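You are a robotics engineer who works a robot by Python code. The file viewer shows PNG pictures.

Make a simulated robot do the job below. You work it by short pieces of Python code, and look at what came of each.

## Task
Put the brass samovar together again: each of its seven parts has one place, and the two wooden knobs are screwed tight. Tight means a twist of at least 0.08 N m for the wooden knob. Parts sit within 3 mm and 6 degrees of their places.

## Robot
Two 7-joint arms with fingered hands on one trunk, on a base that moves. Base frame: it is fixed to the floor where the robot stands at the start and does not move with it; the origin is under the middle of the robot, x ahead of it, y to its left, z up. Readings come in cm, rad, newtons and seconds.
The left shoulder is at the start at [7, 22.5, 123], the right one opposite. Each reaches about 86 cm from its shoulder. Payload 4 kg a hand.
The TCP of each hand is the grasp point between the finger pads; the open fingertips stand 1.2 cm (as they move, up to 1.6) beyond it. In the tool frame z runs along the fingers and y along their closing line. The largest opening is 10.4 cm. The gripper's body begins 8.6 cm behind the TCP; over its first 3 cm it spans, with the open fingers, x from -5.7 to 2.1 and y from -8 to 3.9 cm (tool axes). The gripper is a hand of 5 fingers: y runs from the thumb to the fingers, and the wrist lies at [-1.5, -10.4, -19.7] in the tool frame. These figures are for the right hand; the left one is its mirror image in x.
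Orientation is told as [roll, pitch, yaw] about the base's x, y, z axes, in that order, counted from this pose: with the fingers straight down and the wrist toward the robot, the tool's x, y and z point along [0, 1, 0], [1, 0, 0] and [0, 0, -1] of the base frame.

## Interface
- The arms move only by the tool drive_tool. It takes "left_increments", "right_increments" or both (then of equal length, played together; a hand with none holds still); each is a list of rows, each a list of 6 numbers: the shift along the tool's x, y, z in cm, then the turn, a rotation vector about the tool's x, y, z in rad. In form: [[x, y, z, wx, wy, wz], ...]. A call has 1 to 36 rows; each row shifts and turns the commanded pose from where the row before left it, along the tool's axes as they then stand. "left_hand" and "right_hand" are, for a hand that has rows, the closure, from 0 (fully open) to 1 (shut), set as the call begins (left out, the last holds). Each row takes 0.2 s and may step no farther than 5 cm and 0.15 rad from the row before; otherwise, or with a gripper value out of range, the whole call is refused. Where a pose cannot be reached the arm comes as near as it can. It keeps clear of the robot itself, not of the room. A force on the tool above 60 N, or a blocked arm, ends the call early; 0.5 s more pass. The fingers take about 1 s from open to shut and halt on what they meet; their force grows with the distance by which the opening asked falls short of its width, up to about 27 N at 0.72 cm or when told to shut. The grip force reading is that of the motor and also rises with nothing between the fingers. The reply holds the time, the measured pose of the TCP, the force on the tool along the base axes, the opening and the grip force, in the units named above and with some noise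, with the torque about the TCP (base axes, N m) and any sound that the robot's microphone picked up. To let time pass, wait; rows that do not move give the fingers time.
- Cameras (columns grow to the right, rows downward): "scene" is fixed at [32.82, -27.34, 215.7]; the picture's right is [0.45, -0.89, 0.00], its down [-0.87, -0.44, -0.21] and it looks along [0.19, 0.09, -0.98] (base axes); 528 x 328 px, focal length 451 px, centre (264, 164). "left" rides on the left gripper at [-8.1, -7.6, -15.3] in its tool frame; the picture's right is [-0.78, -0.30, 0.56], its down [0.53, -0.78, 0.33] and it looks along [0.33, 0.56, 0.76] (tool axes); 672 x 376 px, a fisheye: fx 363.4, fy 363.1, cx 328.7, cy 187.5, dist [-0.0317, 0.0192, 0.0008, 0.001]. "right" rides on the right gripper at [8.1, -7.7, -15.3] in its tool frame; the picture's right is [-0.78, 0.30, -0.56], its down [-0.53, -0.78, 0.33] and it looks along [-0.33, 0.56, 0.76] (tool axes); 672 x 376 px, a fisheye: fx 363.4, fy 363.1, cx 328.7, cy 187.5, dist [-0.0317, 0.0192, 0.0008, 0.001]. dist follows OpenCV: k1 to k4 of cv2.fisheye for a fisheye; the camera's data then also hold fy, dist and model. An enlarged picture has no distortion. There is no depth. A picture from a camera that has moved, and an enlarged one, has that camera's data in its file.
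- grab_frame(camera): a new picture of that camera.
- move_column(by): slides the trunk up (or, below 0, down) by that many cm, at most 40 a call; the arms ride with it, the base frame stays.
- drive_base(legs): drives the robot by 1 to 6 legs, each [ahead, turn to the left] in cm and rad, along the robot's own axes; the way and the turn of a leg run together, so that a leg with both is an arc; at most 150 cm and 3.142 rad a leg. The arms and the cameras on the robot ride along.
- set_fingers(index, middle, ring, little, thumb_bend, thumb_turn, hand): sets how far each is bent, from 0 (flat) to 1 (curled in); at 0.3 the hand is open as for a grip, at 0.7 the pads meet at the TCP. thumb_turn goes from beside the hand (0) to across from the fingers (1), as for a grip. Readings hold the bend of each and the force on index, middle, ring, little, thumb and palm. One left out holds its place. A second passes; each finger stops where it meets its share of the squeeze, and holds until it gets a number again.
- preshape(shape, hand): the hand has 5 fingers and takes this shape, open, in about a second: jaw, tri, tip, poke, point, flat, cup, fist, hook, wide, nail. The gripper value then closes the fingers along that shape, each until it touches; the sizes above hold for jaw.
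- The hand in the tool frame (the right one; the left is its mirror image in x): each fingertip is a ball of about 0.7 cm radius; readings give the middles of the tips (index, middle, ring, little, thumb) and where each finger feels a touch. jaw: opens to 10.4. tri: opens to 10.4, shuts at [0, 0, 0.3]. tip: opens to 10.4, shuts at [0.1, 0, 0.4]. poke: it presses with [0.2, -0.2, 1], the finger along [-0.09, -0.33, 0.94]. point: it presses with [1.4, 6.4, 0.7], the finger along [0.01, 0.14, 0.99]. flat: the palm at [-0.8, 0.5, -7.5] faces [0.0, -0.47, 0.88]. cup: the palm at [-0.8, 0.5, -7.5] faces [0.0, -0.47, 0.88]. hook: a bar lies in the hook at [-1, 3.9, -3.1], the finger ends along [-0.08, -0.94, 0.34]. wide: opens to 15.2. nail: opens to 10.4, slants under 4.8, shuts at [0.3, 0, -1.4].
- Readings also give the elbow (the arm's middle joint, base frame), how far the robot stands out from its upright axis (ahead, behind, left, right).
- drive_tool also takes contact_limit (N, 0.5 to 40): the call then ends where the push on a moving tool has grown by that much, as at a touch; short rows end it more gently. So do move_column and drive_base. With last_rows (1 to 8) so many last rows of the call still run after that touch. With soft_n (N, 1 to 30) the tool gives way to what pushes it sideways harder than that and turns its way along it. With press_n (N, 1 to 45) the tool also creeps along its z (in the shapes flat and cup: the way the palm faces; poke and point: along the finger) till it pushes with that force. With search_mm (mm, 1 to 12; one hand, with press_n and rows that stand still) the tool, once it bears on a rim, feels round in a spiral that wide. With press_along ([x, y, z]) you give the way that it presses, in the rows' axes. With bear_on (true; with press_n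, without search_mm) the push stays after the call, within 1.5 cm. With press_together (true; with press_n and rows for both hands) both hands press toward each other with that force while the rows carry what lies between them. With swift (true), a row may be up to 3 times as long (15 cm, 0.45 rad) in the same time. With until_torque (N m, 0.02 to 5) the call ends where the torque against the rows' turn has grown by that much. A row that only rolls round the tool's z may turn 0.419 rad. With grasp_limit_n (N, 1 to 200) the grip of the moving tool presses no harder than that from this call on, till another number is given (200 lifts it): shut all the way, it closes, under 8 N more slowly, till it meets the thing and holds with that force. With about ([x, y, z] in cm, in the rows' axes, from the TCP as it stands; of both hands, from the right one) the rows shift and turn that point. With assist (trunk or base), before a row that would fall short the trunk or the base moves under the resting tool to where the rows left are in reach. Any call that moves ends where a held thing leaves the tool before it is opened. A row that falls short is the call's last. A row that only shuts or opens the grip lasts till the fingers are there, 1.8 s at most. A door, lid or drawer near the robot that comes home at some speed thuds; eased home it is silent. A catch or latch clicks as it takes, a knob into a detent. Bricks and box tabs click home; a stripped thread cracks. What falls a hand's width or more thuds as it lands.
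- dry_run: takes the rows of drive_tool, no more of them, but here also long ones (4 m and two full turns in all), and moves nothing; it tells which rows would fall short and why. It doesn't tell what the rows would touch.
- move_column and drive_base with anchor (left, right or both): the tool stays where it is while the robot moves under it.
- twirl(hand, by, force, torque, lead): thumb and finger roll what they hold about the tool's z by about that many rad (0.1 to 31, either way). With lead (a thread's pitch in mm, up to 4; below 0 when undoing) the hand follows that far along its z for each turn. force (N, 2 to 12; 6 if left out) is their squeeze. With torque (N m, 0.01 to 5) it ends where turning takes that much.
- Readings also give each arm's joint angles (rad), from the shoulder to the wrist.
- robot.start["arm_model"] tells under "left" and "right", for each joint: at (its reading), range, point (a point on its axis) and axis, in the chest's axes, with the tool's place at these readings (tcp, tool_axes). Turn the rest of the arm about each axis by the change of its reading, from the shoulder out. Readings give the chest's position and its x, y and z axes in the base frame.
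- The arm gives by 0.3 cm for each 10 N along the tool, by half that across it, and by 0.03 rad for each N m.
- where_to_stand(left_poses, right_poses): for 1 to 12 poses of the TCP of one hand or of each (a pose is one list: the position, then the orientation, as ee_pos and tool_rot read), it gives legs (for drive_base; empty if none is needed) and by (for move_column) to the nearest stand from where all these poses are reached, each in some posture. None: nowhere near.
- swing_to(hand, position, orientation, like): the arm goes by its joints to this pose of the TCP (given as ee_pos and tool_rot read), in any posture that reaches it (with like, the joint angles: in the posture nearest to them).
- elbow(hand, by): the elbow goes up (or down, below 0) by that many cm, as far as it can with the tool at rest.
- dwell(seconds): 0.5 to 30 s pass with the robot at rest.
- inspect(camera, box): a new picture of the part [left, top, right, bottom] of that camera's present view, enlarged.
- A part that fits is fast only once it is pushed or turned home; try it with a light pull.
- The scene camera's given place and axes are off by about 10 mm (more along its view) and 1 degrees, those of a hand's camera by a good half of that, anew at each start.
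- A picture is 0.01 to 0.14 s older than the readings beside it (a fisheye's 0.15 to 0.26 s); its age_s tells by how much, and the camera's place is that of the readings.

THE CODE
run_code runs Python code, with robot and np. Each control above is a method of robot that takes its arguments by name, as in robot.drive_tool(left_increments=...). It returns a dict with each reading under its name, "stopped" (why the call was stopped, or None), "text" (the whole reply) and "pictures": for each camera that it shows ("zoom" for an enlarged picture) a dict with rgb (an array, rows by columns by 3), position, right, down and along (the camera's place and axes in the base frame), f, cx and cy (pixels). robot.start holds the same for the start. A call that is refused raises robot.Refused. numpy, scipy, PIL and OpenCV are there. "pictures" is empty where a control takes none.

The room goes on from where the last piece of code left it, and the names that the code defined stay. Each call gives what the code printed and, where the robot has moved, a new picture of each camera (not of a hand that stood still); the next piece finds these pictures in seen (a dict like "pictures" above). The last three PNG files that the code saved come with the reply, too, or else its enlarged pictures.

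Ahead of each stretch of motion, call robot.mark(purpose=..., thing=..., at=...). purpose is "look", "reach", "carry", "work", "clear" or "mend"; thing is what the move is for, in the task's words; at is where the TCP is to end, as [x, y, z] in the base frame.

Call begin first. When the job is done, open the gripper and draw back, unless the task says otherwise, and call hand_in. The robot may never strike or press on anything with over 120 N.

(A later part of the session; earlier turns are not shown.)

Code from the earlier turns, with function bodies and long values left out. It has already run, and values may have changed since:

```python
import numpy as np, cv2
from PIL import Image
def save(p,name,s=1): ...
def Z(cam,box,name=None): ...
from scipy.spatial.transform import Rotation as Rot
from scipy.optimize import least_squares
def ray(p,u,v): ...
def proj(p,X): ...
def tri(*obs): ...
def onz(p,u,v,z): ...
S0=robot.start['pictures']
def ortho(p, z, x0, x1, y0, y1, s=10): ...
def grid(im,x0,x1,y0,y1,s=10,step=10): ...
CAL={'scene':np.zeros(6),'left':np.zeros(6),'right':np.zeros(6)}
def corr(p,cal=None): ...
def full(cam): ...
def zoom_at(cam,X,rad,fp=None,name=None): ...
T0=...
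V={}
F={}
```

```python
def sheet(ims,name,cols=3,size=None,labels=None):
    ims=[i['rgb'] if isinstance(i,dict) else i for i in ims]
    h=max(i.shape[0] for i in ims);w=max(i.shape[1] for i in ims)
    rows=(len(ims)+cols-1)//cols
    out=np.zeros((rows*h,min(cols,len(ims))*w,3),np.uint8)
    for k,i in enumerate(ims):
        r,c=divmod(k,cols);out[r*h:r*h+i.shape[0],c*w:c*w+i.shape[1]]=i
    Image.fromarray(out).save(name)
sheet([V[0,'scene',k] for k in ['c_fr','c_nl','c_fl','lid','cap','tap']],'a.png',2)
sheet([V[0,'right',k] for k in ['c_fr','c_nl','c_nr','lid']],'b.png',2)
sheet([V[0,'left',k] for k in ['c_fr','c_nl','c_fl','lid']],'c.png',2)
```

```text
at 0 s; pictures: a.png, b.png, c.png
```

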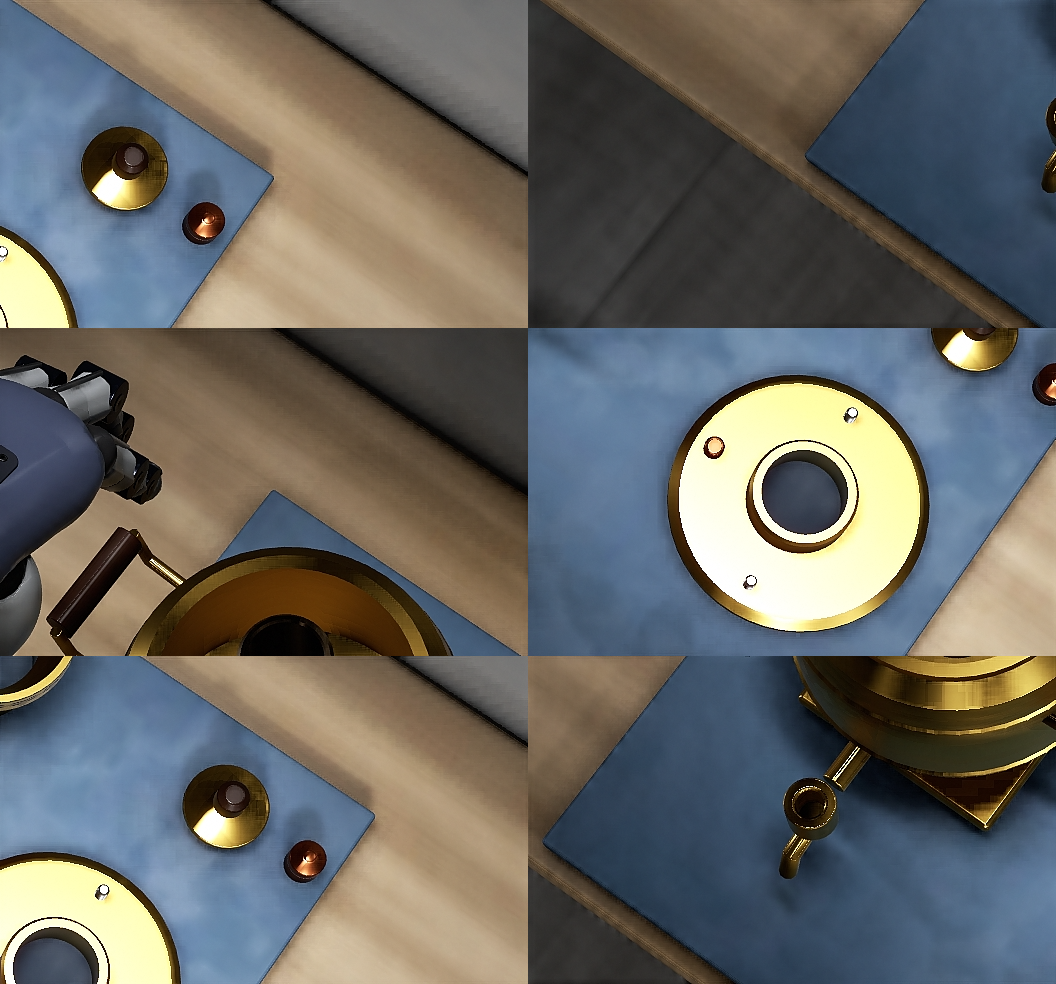

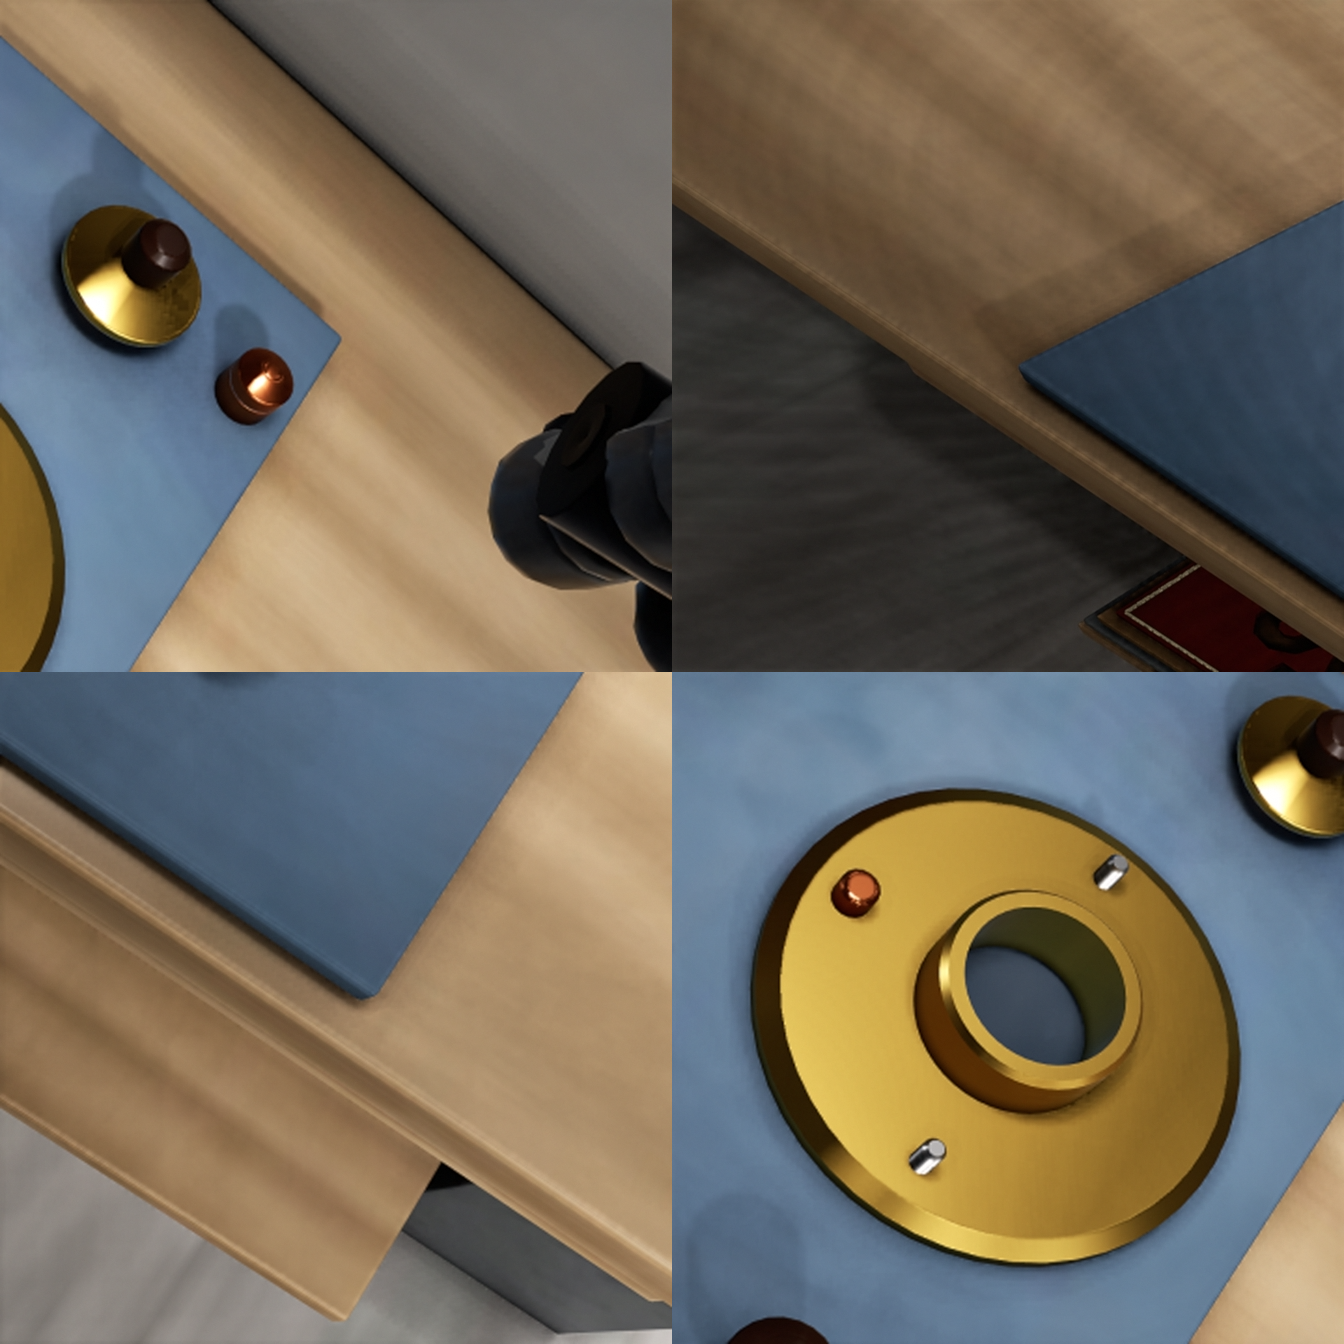

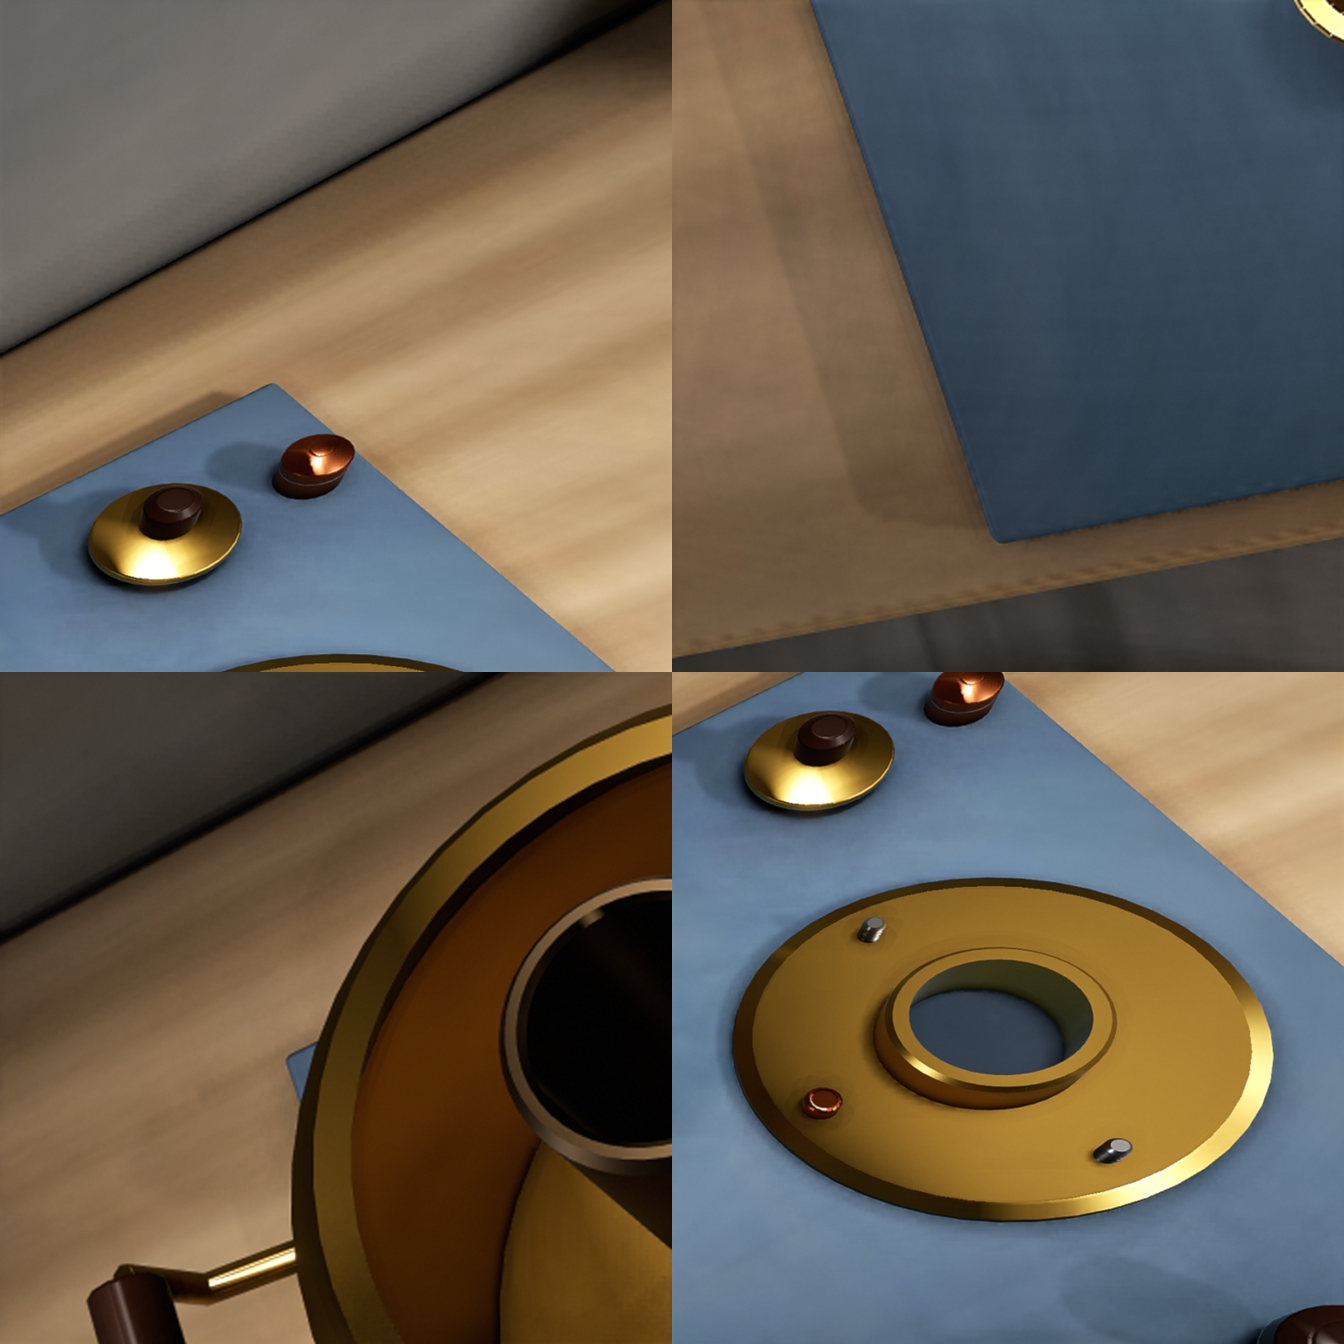

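```python
OBS=[]  # (pic,name,u,v,sigma px)
def ob(key,name,u,v,s=1.5): OBS.append((V[key],name,u,v,s))
ob((0,'scene','c_fr'),'c_fr',274,178);ob((0,'right','c_fr'),'c_fr',341,339,2);ob((0,'left','c_fr'),'c_fr',274,382,2)
ob((0,'scene','c_nl'),'c_nl',805-528,155,2);ob((0,'right','c_nl'),'c_nl',1019-672,367,3);ob((0,'left','c_nl'),'c_nl',998-672,543,3)
ob((0,'scene','c_fl'),'c_fl',274,490-328);ob((0,'left','c_fl'),'c_fl',286,1056-672,2)
ob((0,'scene','lid'),'studF',852.5-528,412.5-328,1);ob((0,'right','lid'),'studF',1120-672,863-672,1);ob((0,'left','lid'),'studF',875-672,923-672,1)
ob((0,'scene','lid'),'studN',751.5-528,580-328,1);ob((0,'right','lid'),'studN',936-672,1147-672,1);ob((0,'left','lid'),'studN',1121-672,1144-672,1)
ob((0,'scene','lid'),'vent',714.5-528,445.5-328,1);ob((0,'right','lid'),'vent',861-672,885-672,1);ob((0,'left','lid'),'vent',824-672,1098-672,1)
ob((0,'scene','c_fr'),'captop',134,157,1);ob((0,'right','c_fr'),'captop',168,239,1.5);ob((0,'left','c_fr'),'captop',176,498,1.5)
ob((0,'scene','c_fr'),'vctop',208,217,1.5);ob((0,'right','c_fr'),'vctop',272,371,1.5);ob((0,'left','c_fr'),'vctop',321,450,1.5)
COBS=[] # (pic,circle name,uv array,sigma)
AX={'lid':[64,-30],'body':[68.5,-5]}
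CI={'lid_in':['lid',87.4,2.0],'lid_top':['lid',85.6,6.0],'chim_in':['body',109.5,1.55],'rim_in':['body',105.5,5.6]}
def cob(key,name,pts,s=1.5): COBS.append((V[key],name,np.array(pts,float),s))
o=np.array([672,672])
cob((0,'right','lid'),'lid_in',np.array([(965,975),(1028,906),(1126,1000),(1062,1066),(990,915),(1100,940),(995,1035)])-o,3)
cob((0,'left','lid'),'lid_in',np.array([(909,1016),(1000,959),(1093,1020),(1002,1075)])-o,2)
cob((0,'scene','lid'),'lid_in',np.array([(762,491),(805,449),(848,491),(805,534)])-[528,328],1.5)
cob((0,'left','top'),'chim_in',[(182,305),(250,238),(312,297),(243,362)],2)
cob((0,'scene','top'),'chim_in',np.array([(510,252),(575,189),(639,252),(575,315)])/2,1.5)
cob((0,'right','top'),'chim_in',[(304,72),(335,46),(445,130),(412,157),(345,133),(400,66)],3)
cob((0,'left','top'),'rim_in',[(98,370),(320,161),(512,340),(300,546)],2)
cob((0,'scene','top'),'rim_in',np.array([(357,315),(578,102),(797,312),(578,519)])/2,1.5)
cob((0,'right','top'),'rim_in',[(113,130),(230,43),(554,300),(440,383)],4)
PT={}
def rays(p,uv):
    uv=np.atleast_2d(uv)
    x=(uv[:,0]-p['cx'])/p['f']; y=(uv[:,1]-p['cy'])/p.get('fy',p['f'])
    if p.get('model')=='fisheye':
        td=np.hypot(x,y); k=p['dist']; t=td.copy()
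        for _ in range(10): t=td/(1+k[0]*t**2+k[1]*t**4+k[2]*t**6+k[3]*t**8)
        s=np.sin(t)/np.maximum(td,1e-9); d=np.stack([x*s,y*s,np.cos(t)],1)
    else: d=np.stack([x,y,np.ones_like(x)],1)
    return d@np.stack([p['right'],p['down'],p['along']])
def circ_res(q,uv,c,z,r):
    d=rays(q,uv);P=q['position']+d*((z-q['position'][2])/d[:,2])[:,None]
    a=np.arctan2(P[:,1]-c[1],P[:,0]-c[0])
    C=lambda a:np.atleast_2d(proj(q,np.stack([c[0]+r*np.cos(a),c[1]+r*np.sin(a),np.full(len(a),z)],1)))
    p0=C(a);t=C(a+0.01)-C(a-0.01);t/=np.linalg.norm(t,axis=1)[:,None]
    e=uv-p0
    return e[:,0]*t[:,1]-e[:,1]*t[:,0]
PRI={'scene':np.array([.012]*3+[.7,.7,1.2]),'left':np.array([.007]*3+[.4]*3),'right':np.array([.007]*3+[.4]*3)}
POSE_S=np.array([.0007]*3+[.02]*3)
EXTRA=[]
def bundle(verbose=True,fixcal=False):
    global COV
    names=sorted({o[1] for o in OBS})
    for n in names:
        if n not in PT: PT[n]=tri(*[(corr(p),u,v) for p,m,u,v,s in OBS if m==n])[0]
    cn=sorted({o[1] for o in COBS});an=sorted({CI[c][0] for c in cn})
    cams=['scene','left','right']
    # each stand of a hand camera has its own small reading error
    st=sorted({(o[0]['cam'],o[0].get('stand',0)) for o in OBS+COBS if o[0]['cam']!='scene'})
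    x0=np.concatenate([CAL[c] for c in cams]+[PT[n] for n in names]+[AX[a] for a in an]+[CI[c][1:] for c in cn]+[np.zeros(6*len(st))]).astype(float)
    def unpack(x):
        i=0;cal={};pt={};ax={};ci={};ps={}
        for c in cams: cal[c]=x[i:i+6];i+=6
        for n in names: pt[n]=x[i:i+3];i+=3
        for a in an: ax[a]=x[i:i+2];i+=2
        for c in cn: ci[c]=x[i:i+2];i+=2
        for s in st: ps[s]=x[i:i+6];i+=6
        return cal,pt,ax,ci,ps
    def f(x,det=False):
        cal,pt,ax,ci,ps=unpack(x);R=[];cache={};D=[]
        def q(p):
            if id(p) not in cache:
                cache[id(p)]=corr(p,{p['cam']:cal[p['cam']]+ps.get((p['cam'],p.get('stand',0)),0)})
            return cache[id(p)]
        for p,n,u,v,s in OBS:
            e=proj(q(p),pt[n])-[u,v];R.append(e/s);D.append((p['cam'],p.get('stand',0),n,np.round(e,1)))
        for p,n,uv,s in COBS:
            e=circ_res(q(p),uv,ax[CI[n][0]],*ci[n]);R.append(e/s);D.append((p['cam'],p.get('stand',0),n,len(e),round(float(np.sqrt((e**2).mean())),2)))
        for c in cams: R.append(cal[c]/PRI[c])
        for s in st: R.append(ps[s]/POSE_S)
        for e in EXTRA: R.append(np.atleast_1d(e(cal,pt,ax,ci)))
        return D if det else np.concatenate(R)
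    r=least_squares(f,x0,loss='soft_l1',f_scale=2.0,x_scale='jac')
    cal,pt,ax,ci,ps=unpack(r.x)
    COV=np.linalg.pinv(r.jac.T@r.jac);sd=unpack(np.sqrt(np.diag(COV)))
    CAL.update(cal);PT.update(pt);AX.update(ax)
    for c in cn: CI[c][1:]=list(ci[c])
    if verbose:
        print('cost',r.cost,'n',len(r.fun))
        for c in cams: print(c,np.round(cal[c],4),'+-',np.round(sd[0][c],4))
        for n in names: print(n,pt[n],'+-',sd[1][n])
        for a in an: print(a,ax[a],'+-',sd[2][a])
        for c in cn: print(c,ci[c],'+-',sd[3][c])
        if verbose>1:
            for d in f(r.x,True): print(d)
EXTRA.append(lambda cal,pt,ax,ci:np.array([pt['c_fr'][2]-pt['c_nl'][2],pt['c_fr'][2]-pt['c_fl'][2],pt['studF'][2]-pt['studN'][2]])/0.05)
bundle(2)
```

```text
cost 12.261564058348867 n 120
scene [ 0.001 -0.002 -0.026 -0.677  0.771 -0.286] +- [0.005 0.004 0.005 0.466 0.535 1.017]
left [-0.005  0.009  0.003 -0.072 -0.3   -0.103] +- [0.004 0.005 0.004 0.306 0.307 0.332]
right [-0.002 -0.001  0.002 -0.12  -0.045  0.196] +- [0.005 0.004 0.005 0.297 0.341 0.293]
c_fl [84.267  5.233 86.24 ] +- [0.746 0.515 0.902]
c_fr [ 78.378 -40.121  86.238] +- [0.671 0.545 0.901]
c_nl [51.001  9.467 86.234] +- [0.414 0.512 0.901]
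captop [ 74.835 -33.286  89.629] +- [0.612 0.467 0.85 ]
studF [ 68.002 -29.861  88.094] +- [0.541 0.431 0.861]
studN [ 58.245 -29.305  88.102] +- [0.449 0.415 0.859]
vctop [ 74.301 -37.95   88.136] +- [0.617 0.51  0.874]
vent [ 63.396 -24.683  87.825] +- [0.49  0.393 0.865]
body [68.024 -4.895] +- [0.486 0.364]
lid [ 63.127 -29.566] +- [0.49  0.421]
chim_in [110.505   1.691] +- [0.565 0.031]
lid_in [89.042  2.093] +- [0.848 0.034]
rim_in [106.687   5.685] +- [0.617 0.081]
('scene', 0, 'c_fr', array([ 0.4, -0.2]))
('right', 0, 'c_fr', array([-0.4, -0.2]))
('left', 0, 'c_fr', array([0.4, 0.4]))
('scene', 0, 'c_nl', array([0.5, 0.6]))
('right', 0, 'c_nl', array([-0.3, -1.4]))
('left', 0, 'c_nl', array([0.1, 0.1]))
('scene', 0, 'c_fl', array([ 0.1, -0.7]))
('left', 0, 'c_fl', array([0.5, 0.5]))
('scene', 0, 'studF', array([ 0.3, -0. ]))
('right', 0, 'studF', array([-0.7, -0.2]))
('left', 0, 'studF', array([ 0.4, -0.6]))
('scene', 0, 'studN', array([0.1, 0.1]))
('right', 0, 'studN', array([0.3, 0.1]))
('left', 0, 'studN', array([-0.2,  0.4]))
('scene', 0, 'vent', array([ 0.4, -0.4]))
('right', 0, 'vent', array([ 0.2, -0.1]))
('left', 0, 'vent', array([0. , 0.7]))
('scene', 0, 'captop', array([-0.7, -0.2]))
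('right', 0, 'captop', array([2.2, 0.6]))
('left', 0, 'captop', array([-0.5,  1.1]))
('scene', 0, 'vctop', array([0.1, 1. ]))
('right', 0, 'vctop', array([-0.7, -0.1]))
('left', 0, 'vctop', array([-0.2, -1. ]))
('right', 0, 'lid_in', 7, 1.71)
('left', 0, 'lid_in', 4, 0.56)
('scene', 0, 'lid_in', 4, 0.37)
('left', 0, 'chim_in', 4, 0.6)
('scene', 0, 'chim_in', 4, 1.21)
('right', 0, 'chim_in', 6, 1.61)
('left', 0, 'rim_in', 4, 0.59)
('scene', 0, 'rim_in', 4, 0.23)
('right', 0, 'rim_in', 4, 1.01)
at 0 s; pictures: none, as the robot has not moved
```

```python
from scipy.spatial.transform import Slerp
from scipy.interpolate import PchipInterpolator, CubicSpline
R0=np.array([[0,1,0],[1,0,0],[0,0,-1.]]).T
def RM(rpy): return Rot.from_euler('xyz',rpy).as_matrix()@R0
def RY(yaw_deg,pitch=0,roll=0): return RM(np.radians([roll,pitch,yaw_deg]))
def rpy(R): return Rot.from_matrix(R@R0.T).as_euler('xyz')
ST=dict(robot.start)
def upd(r):
    ST.update({k:v for k,v in r.items() if k!='pictures'});return r
def pose(h): return np.array(ST[h+'_ee_pos'],float),RM(ST[h+'_tool_rot'])
def path(start,wps,v=4.0,w=0.13,n=None,blend=4.0):
    """smooth path through waypoints (corners rounded); returns list of (p,R)"""
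    P=[np.array(start[0],float)]+[np.array(p,float) for p,_ in wps];Rs=[start[1]]+[R for _,R in wps]
    rot=Rot.from_matrix(np.array(Rs))
    L=[max(np.linalg.norm(P[i+1]-P[i]),(rot[i].inv()*rot[i+1]).magnitude()*v/w,1e-4) for i in range(len(wps))]
    s=np.concatenate([[0],np.cumsum(L)]);sl=Slerp(s,rot);P=np.array(P)
    def at(t):
        b=min(blend,t,s[-1]-t) if len(wps)>1 else 0
        tt=np.clip(t+np.linspace(-b,b,9),0,s[-1])
        return np.array([np.interp(tt,s,P[:,k]).mean() for k in range(3)]),sl(tt).mean().as_matrix()
    if n is None: n=max(int(np.ceil(s[-1]/v))+2,2)
    k=np.arange(n);vv=np.minimum(1,np.minimum((k+1)/3,(n-k)/3.));tt=np.cumsum(vv)/vv.sum()*s[-1]
    return [at(min(t,s[-1])) for t in tt]
def rows(start,pts):
    p,R=start;out=[]
    for q,Q in pts:
        out.append([float(a) for a in list(R.T@(q-p))+list(Rot.from_matrix(R.T@Q).as_rotvec())]);p,R=q,Q
    return out
def show(r,hs):
    print('t',r.get('clock'),'stopped:',r.get('stopped'))
    for h in hs:
        print(h,'pos',r[h+'_ee_pos'],'rot',np.round(np.degrees(r[h+'_tool_rot']),2),'F',r[h+'_wrist_force'],'M',r[h+'_moment'],'open',r[h+'_opening'],'grip',r[h+'_grip_force'],'ff',r[h+'_finger forces'])
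        print('   q',r[h+'_joint angles'],'elbow',r[h+'_elbow'],'chest z',r['chest position'][2])
    for l in r['text'].split('\n'):
        if not any(l.startswith(x) for x in ['left_','right_','clock','trunk','robot x','stands','chest']): print('  >',l)
def go(h,wps,close=None,dry=False,start=None,v=4.0,w=0.13,n=None,blend=4.0,tail=0,**kw):
    st=start or pose(h)
    rw=rows(st,path(st,wps,v,w,n,blend))+[[0]*6]*tail
    a={h+'_increments':rw}
    if dry:
        r=robot.dry_run(**a);print(len(rw),'rows:',r['text']);return r
    if close is not None: a[h+'_hand']=float(close)
    r=upd(robot.drive_tool(**a,**kw));show(r,[h]);return r
def campic(h,p,R):
    f=F[0,h];p0=np.array(robot.start[h+'_ee_pos']);Q0=RM(robot.start[h+'_tool_rot']);M=R@Q0.T
    q=dict(f);q['position']=p+M@(f['position']-p0)
    for k in ['right','down','along']: q[k]=M@f[k]
    return corr(q)
print('clock corner',tri((corr(F[0,'scene']),414,81),(corr(F[0,'right']),455,22)))
for u,v in [(206,1),(455,166),(381,285)]: print('table',onz(corr(F[0,'scene']),u,v,85.9))
for p,y in [((76,16,118),-80),((77,15,116),-90),((78,14,118),-70)]:
    q=campic('left',np.array(p,float),RY(y));print(p,y,q['position'])
    print(proj(q,np.array([(80,0,86),(78,-6,86),(84,5,86),(68,-5,110),(68,-5,116),(68,0,108),(63,-29,87),(51,9.5,86),(78,-40,86)])).round().tolist())
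    go('left',[(p,RY(y))],dry=True)
```

```text
clock corner (array([ 79.948, -37.678, 125.756]), array([0.043, 0.043]))
table [94.329 27.423 85.9  ]
table [ 82.72 -64.02  85.9 ]
table [ 41.596 -59.374  85.9  ]
(76, 16, 118) -80 [ 66.704  21.791 133.436]
[[408.0, 201.0], [409.0, 161.0], [392.0, 241.0], [407.0, 31.0], [378.0, -13.0], [433.0, 77.0], [441.0, 23.0], [617.0, 178.0], [361.0, 30.0]]
13 rows: left hand would fall short: row 7, 8, 9, 10, 11, 12, 13 (row 7: joint 7 at its end (1 is at the shoulder); short by 2.2 cm and 0.122 rad; no clear posture reaches the last pose from here; it does with the base 10.0 cm ahead and 0.0 to the left and the trunk moved by 15.0; with assist the robot looks for a place from which the rows are in reach)
left fingertips at the last pose, as now bent (base frame): [[76.4, 10.2, 117.6], [78.1, 10.4, 117.5], [79.8, 10.6, 117.9], [81.2, 11.2, 119.8], [75.0, 21.8, 117.7]]
(77, 15, 116) -90 [ 68.851  22.317 131.436]
[[396.0, 212.0], [392.0, 172.0], [386.0, 255.0], [374.0, 29.0], [339.0, -15.0], [407.0, 71.0], [403.0, 30.0], [605.0, 150.0], [324.0, 50.0]]
15 rows: left hand would fall short: row 7, 8, 9, 10, 11, 12, 13, 14, 15 (row 7: joint 7 at its end (1 is at the shoulder); short by 1.3 cm and 0.087 rad; no clear posture reaches the last pose from here; it does with the base 20.0 cm ahead and 0.0 to the left; with assist the robot looks for a place from which the rows are in reach)
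left fingertips at the last pose, as now bent (base frame): [[76.4, 9.2, 115.7], [78.1, 9.1, 115.6], [79.8, 9.0, 116.0], [81.3, 9.3, 117.9], [77.0, 20.9, 115.8]]
(78, 14, 118) -70 [ 67.84   18.089 133.436]
[[439.0, 200.0], [446.0, 159.0], [417.0, 239.0], [472.0, 32.0], [450.0, -19.0], [493.0, 88.0], [497.0, 18.0], [653.0, 217.0], [412.0, 11.0]]
12 rows: left hand would fall short: row 6, 7, 8, 9, 10, 11, 12 (row 6: joint 7 at its end (1 is at the shoulder); short by 0.4 cm and 0.017 rad; no clear posture reaches the last pose from here; it does with the base 10.0 cm ahead and 0.0 to the left and the trunk moved by 15.0; with assist the robot looks for a place from which the rows are in reach)
left fingertips at the last pose, as now bent (base frame): [[79.4, 8.4, 117.6], [81.0, 8.9, 117.5], [82.7, 9.3, 117.9], [84.0, 10.1, 119.8], [76.0, 19.6, 117.7]]
at 0 s; pictures: scene
```

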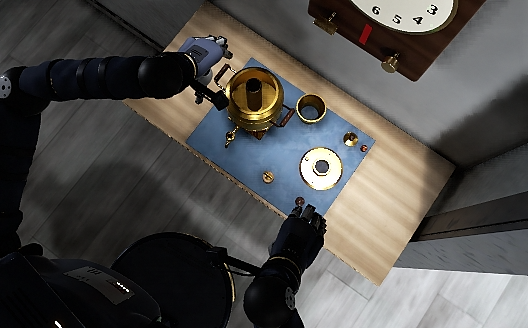

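```python
AM=robot.start['arm_model']
def fk(h,q,chest=None,allp=False):
    m=AM[h];R=np.eye(3);t=np.zeros(3);pts=[]
    for i in range(7):
        a=np.array(m['axis'][i]);a=a/np.linalg.norm(a);p=np.array(m['point'][i])
        pts.append(R@p+t)
        Ri=Rot.from_rotvec(a*(q[i]-m['at'][i])).as_matrix()
        t=t+R@(p-Ri@p);R=R@Ri
    c=np.array(ST['chest position'] if chest is None else chest)
    P=R@np.array(m['tcp'])+t+c;Q=R@np.array(m['tool_axes']).T
    return (P,Q,np.array(pts)+c) if allp else (P,Q)
def ik(h,p,R,q0=None,chest=None,wm=0.0):
    lo,hi=np.array(AM[h]['range']).T
    q0=np.clip(np.array(ST[h+'_joint angles'] if q0 is None else q0),lo+1e-3,hi-1e-3)
    def f(q):
        P,Q=fk(h,q,chest)
        m=np.minimum(q-lo,hi-q)
        return np.concatenate([P-p,Rot.from_matrix(R.T@Q).as_rotvec()*30,0.02*(q-q0),0.5*np.maximum(0,0.4-m)])
    r=least_squares(f,q0,bounds=(lo,hi))
    return r.x,np.linalg.norm(r.fun[:6]),np.minimum(r.x-lo,hi-r.x).min()
for h,p in [('right',(63,-29.6,89)),('right',(68,-5,110)),('right',(75,-34,88)),('left',(78,12,118)),('left',(80,2,88)),('left',(68,0,110))]:
    print(h,p)
    for y in [-90,-60,-45,-30,0,30,45,60,90]:
        q,e,m=ik(h,np.array(p,float),RY(y))
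        print('  ',y,q.round(2),'err %.2f margin %.2f'%(e,m),'elbow',fk(h,q,allp=True)[2][3].round(0))
sc=corr(F[0,'scene'])
print('clock left corner',onz(sc,308,12,125.8),'knobs',onz(sc,389,66,129),onz(sc,322,24,129))
zc=Z('scene',[295,0,475,100],'a.png')
```

```text
right (63, -29.6, 89)
   -90 [-1.15  2.57  0.61  1.59 -1.65  1.2  -0.65] err 9.26 margin 0.00 elbow [ 34. -40. 133.]
   -60 [-1.15  2.57  0.56  1.65 -1.9   1.   -0.92] err 6.00 margin 0.00 elbow [ 34. -40. 133.]
   -45 [-1.15  2.57  0.52  1.66 -2.02  0.87 -1.05] err 4.35 margin 0.00 elbow [ 34. -40. 133.]
   -30 [-1.15  2.57  0.47  1.66 -2.13  0.71 -1.17] err 2.84 margin 0.00 elbow [ 34. -40. 133.]
   0 [-1.15  2.57  0.37  1.59 -2.3   0.31 -1.45] err 0.82 margin 0.00 elbow [ 34. -40. 133.]
   30 [-1.15  2.52  0.35  1.55 -1.22  0.03 -3.  ] err 2.71 margin 0.00 elbow [ 33. -41. 132.]
   45 [-1.15  2.57  0.25  1.39 -2.69 -0.37 -1.68] err 2.20 margin 0.00 elbow [ 33. -40. 133.]
   60 [-1.15  2.57  0.24  1.34 -2.77 -0.55 -1.81] err 3.62 margin 0.00 elbow [ 33. -40. 133.]
   90 [-1.15  2.57  0.23  1.27 -2.86 -0.85 -2.16] err 7.14 margin 0.00 elbow [ 33. -40. 133.]
right (68, -5, 110)
   -90 [-1.15  2.57  1.26  1.64 -1.62  1.63 -0.63] err 19.55 margin 0.00 elbow [ 34. -39. 134.]
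   -60 [-1.15  2.57  1.25  1.7  -1.81  1.47 -1.04] err 15.83 margin 0.00 elbow [ 34. -39. 134.]
   -45 [-1.15  2.57  1.24  1.71 -1.88  1.36 -1.24] err 13.73 margin 0.00 elbow [ 34. -39. 134.]
   -30 [-1.15  2.57  1.22  1.7  -1.91  1.23 -1.45] err 11.63 margin 0.00 elbow [ 34. -39. 134.]
   0 [-1.15  2.57  1.19  1.65 -1.86  0.96 -1.92] err 7.95 margin 0.00 elbow [ 34. -39. 134.]
   30 [-1.15  2.57  1.14  1.55 -1.53  0.71 -2.63] err 6.04 margin 0.00 elbow [ 34. -39. 134.]
   45 [-1.15  2.57  1.13  1.52 -1.32  0.66 -3.  ] err 6.17 margin 0.00 elbow [ 34. -39. 134.]
   60 [-1.15  2.57  1.13  1.62 -1.43  0.62 -3.  ] err 9.34 margin 0.00 elbow [ 34. -39. 134.]
   90 [-1.15  2.57  1.04  1.8  -1.74  0.41 -3.  ] err 19.10 margin 0.00 elbow [ 34. -39. 134.]
right (75, -34, 88)
   -90 [-1.15  2.57  0.55  1.37 -1.6   1.04 -0.85] err 15.81 margin 0.00 elbow [ 34. -40. 133.]
   -60 [-1.15  2.57  0.5   1.4  -1.8   0.8  -1.14] err 12.51 margin 0.00 elbow [ 34. -40. 133.]
   -45 [-1.15  2.57  0.46  1.4  -1.87  0.66 -1.29] err 11.03 margin 0.00 elbow [ 34. -40. 133.]
   -30 [-1.15  2.57  0.42  1.39 -1.91  0.5  -1.47] err 9.83 margin 0.00 elbow [ 34. -40. 133.]
   0 [-1.15  2.57  0.34  1.33 -1.6   0.17 -2.17] err 8.77 margin 0.00 elbow [ 34. -40. 133.]
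   30 [-1.15  2.57  0.28  1.26 -2.86 -0.26 -1.3 ] err 9.84 margin 0.00 elbow [ 33. -40. 133.]
   45 [-1.15  2.57  0.26  1.22 -2.79 -0.42 -1.58] err 11.05 margin 0.00 elbow [ 33. -40. 133.]
   60 [-1.15  2.57  0.26  1.18 -2.82 -0.57 -1.76] err 12.54 margin 0.00 elbow [ 33. -40. 133.]
   90 [-1.15  2.57  0.24  1.13 -2.86 -0.84 -2.16] err 15.96 margin 0.00 elbow [ 33. -40. 133.]
left (78, 12, 118)
   -90 [ 1.77  0.07 -2.57  0.07 -2.86 -1.55 -1.53] err 10.03 margin 0.00 elbow [ 40.  24. 128.]
   -60 [ 1.87  0.48 -1.73  1.28 -1.57  0.86 -3.  ] err 15.36 margin 0.00 elbow [ 36.  36. 132.]
   -45 [ 1.81  0.43 -1.62  1.1  -1.57  0.98 -3.  ] err 9.82 margin 0.00 elbow [ 37.  34. 130.]
   -30 [ 1.8   0.33 -1.57  0.88 -1.57  1.07 -3.  ] err 4.61 margin 0.00 elbow [ 38.  31. 130.]
   0 [ 1.84  0.11 -1.7   0.53 -1.62  1.17 -2.69] err 0.00 margin 0.31 elbow [ 39.  24. 132.]
   30 [ 1.8  -0.15 -1.55  0.15 -1.99  1.35 -2.31] err 0.27 margin 0.12 elbow [ 39.  16. 131.]
   45 [ 1.8  -0.19 -1.54  0.13 -2.1   1.45 -2.06] err 1.75 margin 0.09 elbow [ 38.  14. 130.]
   60 [ 1.8  -0.22 -1.59  0.13 -2.11  1.56 -1.82] err 3.61 margin 0.09 elbow [ 38.  13. 130.]
   90 [ 1.81 -0.23 -1.87  0.13 -1.85  1.78 -1.37] err 7.91 margin 0.09 elbow [ 38.  13. 130.]
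left (80, 2, 88)
   -90 [ 1.41 -0.04 -2.57  0.22 -2.86 -1.01 -1.78] err 11.30 margin 0.00 elbow [ 39.  20. 116.]
   -60 [ 1.55  0.14 -2.19  0.95 -1.57  0.29 -3.  ] err 12.74 margin 0.00 elbow [ 40.  25. 121.]
   -45 [ 1.46  0.11 -1.99  0.78 -1.57  0.46 -3.  ] err 8.54 margin 0.00 elbow [ 40.  24. 118.]
   -30 [ 1.39  0.01 -1.84  0.53 -1.57  0.57 -3.  ] err 4.73 margin 0.00 elbow [ 39.  21. 117.]
   0 [ 1.32 -0.22 -1.58  0.13 -1.98  0.71 -2.6 ] err 2.55 margin 0.09 elbow [ 38.  13. 115.]
   30 [ 1.32 -0.29 -1.59  0.13 -2.29  0.95 -1.92] err 4.47 margin 0.09 elbow [ 37.  11. 115.]
   45 [ 1.32 -0.31 -1.58  0.13 -2.35  1.09 -1.67] err 6.14 margin 0.09 elbow [ 37.  10. 115.]
   60 [ 1.33 -0.33 -1.57  0.13 -2.36  1.22 -1.46] err 8.08 margin 0.07 elbow [ 37.  10. 116.]
   90 [ 1.34 -0.33 -1.48  0.13 -2.35  1.45 -1.05] err 12.24 margin 0.07 elbow [ 37.  10. 116.]
left (68, 0, 110)
   -90 [ 2.1   0.29 -2.3   1.66 -1.57  0.23 -3.  ] err 17.78 margin 0.00 elbow [ 35.  31. 138.]
   -60 [ 1.75  0.36 -1.67  1.36 -1.57  0.88 -3.  ] err 6.97 margin 0.00 elbow [ 38.  32. 128.]
   -45 [ 1.69  0.3  -1.58  1.17 -1.57  0.99 -3.  ] err 1.30 margin 0.00 elbow [ 39.  30. 127.]
   -30 [ 1.79  0.27 -1.74  1.18 -1.6   0.96 -2.69] err 0.00 margin 0.32 elbow [ 39.  29. 130.]
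   0 [ 1.63  0.19 -1.45  1.2  -2.12  1.37 -2.11] err 0.00 margin 0.59 elbow [ 40.  27. 125.]
   30 [ 1.69  0.02 -1.55  1.01 -2.12  1.61 -1.65] err 0.00 margin 0.40 elbow [ 40.  21. 127.]
   45 [ 1.79 -0.11 -1.78  0.83 -1.9   1.63 -1.46] err 0.00 margin 0.29 elbow [ 39.  17. 130.]
   60 [ 1.79 -0.27 -1.92  0.53 -1.74  1.7  -1.37] err 0.01 margin 0.13 elbow [ 38.  12. 129.]
   90 [ 1.69 -0.4  -1.58  0.21 -2.07  1.94 -1.11] err 3.37 margin 0.00 elbow [ 37.   8. 127.]
clock left corner [ 83.534 -10.384 125.8  ] knobs [ 78.769 -31.34  129.   ] [ 80.627 -14.856 129.   ]
at 0 s; pictures: a.png
```

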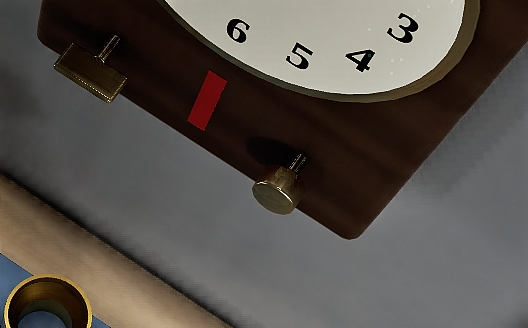

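```python
rng=np.random.default_rng(0)
def iks(h,p,R,chest=None,N=14):
    lo,hi=np.array(AM[h]['range']).T;out=[]
    for k in range(N):
        q,e,m=ik(h,np.array(p,float),R,rng.uniform(lo*0.8,hi*0.8),chest)
        if e<0.05: out.append((q,m))
    return out
print('upper',np.linalg.norm(np.subtract(AM['left']['point'][3],AM['left']['point'][1])),'fore',np.linalg.norm(np.subtract(AM['left']['point'][5],AM['left']['point'][3])))
ch=np.array([14,0,123.])
for h,p,y in [('right',(63,-29.6,95),-40),('right',(63,-29.6,95),45),('left',(76,16,116),-80)]:
    print(h,p,y)
    for q,m in iks(h,p,RY(y),ch): print('  ',q.round(2),round(m,2),fk(h,q,ch,True)[2][3].round(0))
r=robot.where_to_stand(right_poses=[list(p)+[0,0,np.radians(y)] for p,y in [((63,-29.6,89),-40),((68,-5,110),45),((75,-34,88),0),((51,-28.5,88),0),((53,-17,92),0),((76,-19,92),0)]],left_poses=[list(p)+[0,0,np.radians(y)] for p,y in [((76,16,116),-80),((80,2,88),-80),((68,0,110),0)]])
print(r['text'])
rc=corr(F[0,'right'])
print('base front',onz(rc,100,345,25),onz(rc,60,295,25),onz(sc,232,280,25),onz(sc,195,238,25),onz(sc,150,236,25))
```

```text
upper 33.06453084500066 fore 31.059583062237007
right (63, -29.6, 95) -40
   [ 1.82  0.99 -2.17  2.15  0.85 -1.41  2.02] 0.37 [ 40. -49. 127.]
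   [-1.    2.37  0.54  2.15  0.94 -1.16  2.22] 0.16 [ 42. -45. 135.]
   [ 0.32 -0.12  0.13  2.15 -0.5  -1.83  0.29] 0.18 [ 33. -19.  92.]
   [ 1.32  1.07 -1.56  2.15 -2.42  1.61 -1.33] 0.37 [ 38. -50. 119.]
   [ 1.55  1.05 -1.83  2.15 -2.36  1.53 -1.24] 0.37 [ 39. -50. 122.]
   [ 1.33  1.07 -1.58  2.15 -2.42  1.61 -1.33] 0.37 [ 38. -50. 119.]
   [ 0.31 -0.08  0.1   2.15  2.68  1.85 -2.81] 0.16 [ 33. -20.  92.]
   [ 1.31  1.07 -1.55  2.15  0.72 -1.62  1.81] 0.37 [ 38. -50. 118.]
   [ 1.33  1.07 -1.57  2.15  0.73 -1.61  1.82] 0.37 [ 38. -50. 119.]
right (63, -29.6, 95) 45
   [ 2.   -0.26  2.36  1.93  1.86  1.29  0.68] 0.14 [ 51. -15. 135.]
   [ 0.3   0.68  0.02  1.93  1.1  -1.57 -0.45] 0.43 [ 30. -43.  99.]
   [ 0.3   0.64  0.05  1.93  1.08 -1.61 -0.46] 0.4 [ 31. -42.  98.]
   [ 1.87  1.28 -2.19  1.93 -1.44  0.6   2.88] 0.12 [ 32. -54. 125.]
   [ 0.3   0.64  0.05  1.93  1.08 -1.61 -0.46] 0.4 [ 31. -42.  98.]
   [-0.81  2.15  0.26  1.93  2.26 -0.26 -0.62] 0.34 [ 36. -50. 134.]
   [ 2.01 -0.26  2.36  1.93  1.86  1.28  0.68] 0.15 [ 51. -16. 135.]
   [ 0.3   0.61  0.07  1.93 -2.09  1.64  2.66] 0.34 [ 31. -41.  98.]
   [ 0.3   0.6   0.07  1.93 -2.09  1.64  2.66] 0.34 [ 31. -41.  98.]
left (76, 16, 116) -80
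   [-1.12  2.57  1.14  1.13 -0.62  1.21  2.12] 0.0 [ 47.  39. 135.]
   [ 1.62  0.59 -1.22  1.12 -1.22  1.49  2.33] 0.52 [ 49.  39. 125.]
   [ 1.58  0.57 -1.14  1.12  1.86 -1.53 -0.8 ] 0.48 [ 50.  39. 124.]
   [ 2.15 -0.35  2.31  1.13  1.46  1.64  1.21] 0.06 [ 48.  13. 139.]
   [ 1.5   0.54 -0.97  1.12  1.74 -1.61 -0.78] 0.4 [ 50.  38. 122.]
   [ 1.49  0.53 -0.95  1.12 -1.41  1.61  2.37] 0.39 [ 50.  38. 122.]
   [ 2.15 -0.35  2.3   1.13  1.46  1.64  1.21] 0.06 [ 48.  13. 139.]
   [ 1.93  0.6  -1.82  1.13 -0.78  1.26  2.19] 0.74 [ 48.  40. 132.]
legs: [[0.0, -0.588], [27.04, 0.0], [0.0, 0.326]]
by: 0.0
base front [ 20.937 -21.202  25.   ] [27.899 -3.376 25.   ] [ 18.833 -19.848  25.   ] [26.308  2.087 25.   ] [18.05  19.049 25.   ]
at 0 s; pictures: scene
```

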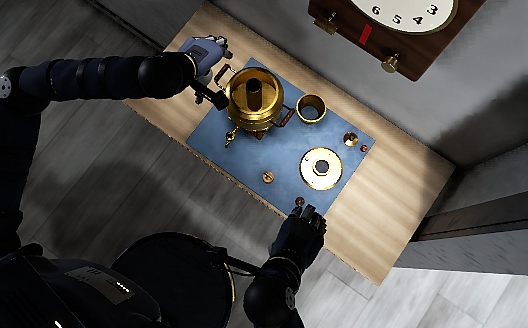

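```python
robot.mark(purpose='reach',thing='samovar parts',at=[52.1,-29,127.8])
r=upd(robot.drive_base(legs=[[14,0]]));show(r,['left','right']);print(r['robot x, y, heading'],r['chest position'],r['chest axes'])
```

```text
t 1.8 stopped: None
left pos [74.68, 0.61, 124.68] rot [ 0.    0.06 -0.11] F [0.4, 0.7, 0.0] M [0.01, -0.01, 0.0] open 10.39 grip 0.1 ff [0.1, 0.1, 0.0, 0.0, 0.0, 0.0]
   q [1.862, 0.234, -1.311, 1.356, -1.944, 1.658, -2.082] elbow [51.86, 28.34, 132.81] chest z 123.0
right pos [52.29, -29.18, 127.61] rot [ 0.   -0.06 -0.11] F [-0.2, 0.7, -0.4] M [-0.01, 0.0, 0.0] open 10.34 grip 0.1 ff [0.0, 0.0, 0.1, 0.1, 0.0, 0.0]
   q [0.093, 2.009, 0.639, 2.185, -1.244, 1.391, -2.306] elbow [21.05, -51.82, 138.44] chest z 123.0
[14.07, 0.17, 0.003] [14.25, -0.09, 123.0] [[1.0, -0.001, -0.0016], [0.001, 1.0, 0.0002], [0.0016, -0.0002, 1.0]]
at 2 s; pictures: scene, right, left
```

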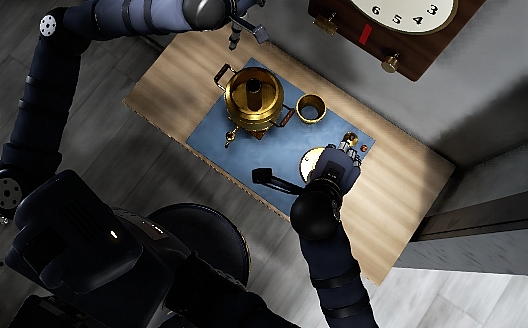

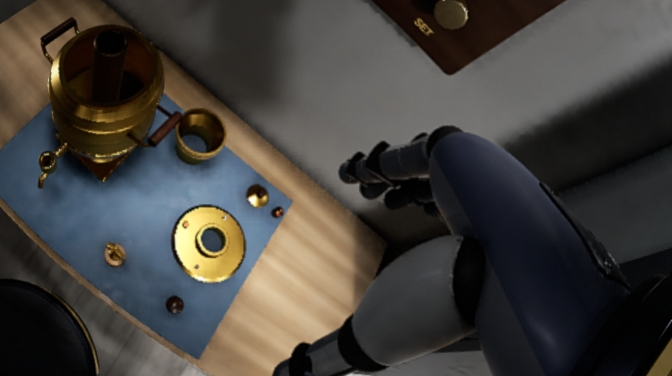

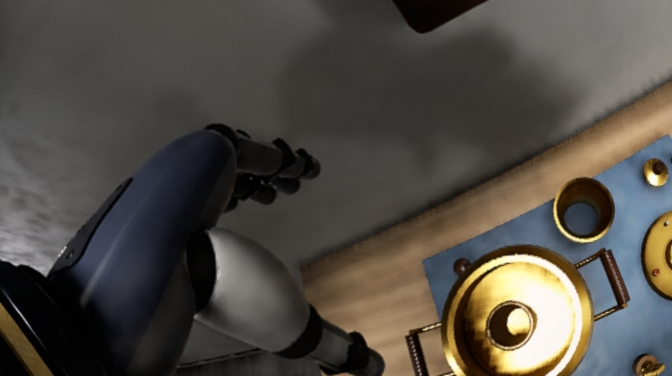

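```python
def shoot(stand,cams,T):
    for cam in cams:
        fp=full(cam);fp['stand']=stand;F[stand,cam]=fp
        for k,(X,r) in T.items():
            uv=proj(corr(fp),np.array(X,float));H,W=fp['rgb'].shape[:2]
            if not(0<uv[0]<W and 0<uv[1]<H): continue
            z=zoom_at(cam,X,r,fp)
            if z is not None: z['stand']=stand;V[stand,cam,k]=z
    print([k for k in V if k[0]==stand])
l1=full('left');k2=onz(corr(l1),462,266,88.5);print('knob2',k2)
T1={'lid':((63.1,-29.6,88),7.5),'cap':((75,-36,87),5),'knob':((51.3,-28.5,88),3),'key':((53.3,-17,90),4.5),'crown':((76,-19,91),6),
 'top':((68,-4.9,107),7.5),'tap':((57.3,-3.4,97),4),'knob2':(k2,4),'c_nl':((51,9.5,86.2),2),'c_nr':((45.6,-36,86.2),2)}
shoot(1,['scene','right','left'],T1)
sheet([V[1,'left',k] for k in ['knob2','top','cap','crown']],'a.png',2)
sheet([V[1,'right',k] for k in ['lid','top','cap','tap']],'b.png',2)
sheet([V[1,'right',k] for k in ['knob','key','crown','c_nr']],'c.png',2)
```

```text
knob2 [79.497 -0.29  88.5  ]
[(1, 'scene', 'lid'), (1, 'scene', 'cap'), (1, 'scene', 'knob'), (1, 'scene', 'key'), (1, 'scene', 'crown'), (1, 'scene', 'top'), (1, 'scene', 'tap'), (1, 'scene', 'knob2'), (1, 'scene', 'c_nl'), (1, 'scene', 'c_nr'), (1, 'right', 'lid'), (1, 'right', 'cap'), (1, 'right', 'knob'), (1, 'right', 'key'), (1, 'right', 'crown'), (1, 'right', 'top'), (1, 'right', 'tap'), (1, 'right', 'knob2'), (1, 'right', 'c_nr'), (1, 'left', 'cap'), (1, 'left', 'key'), (1, 'left', 'crown'), (1, 'left', 'top'), (1, 'left', 'knob2')]
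at 2 s; pictures: a.png, b.png, c.png
```

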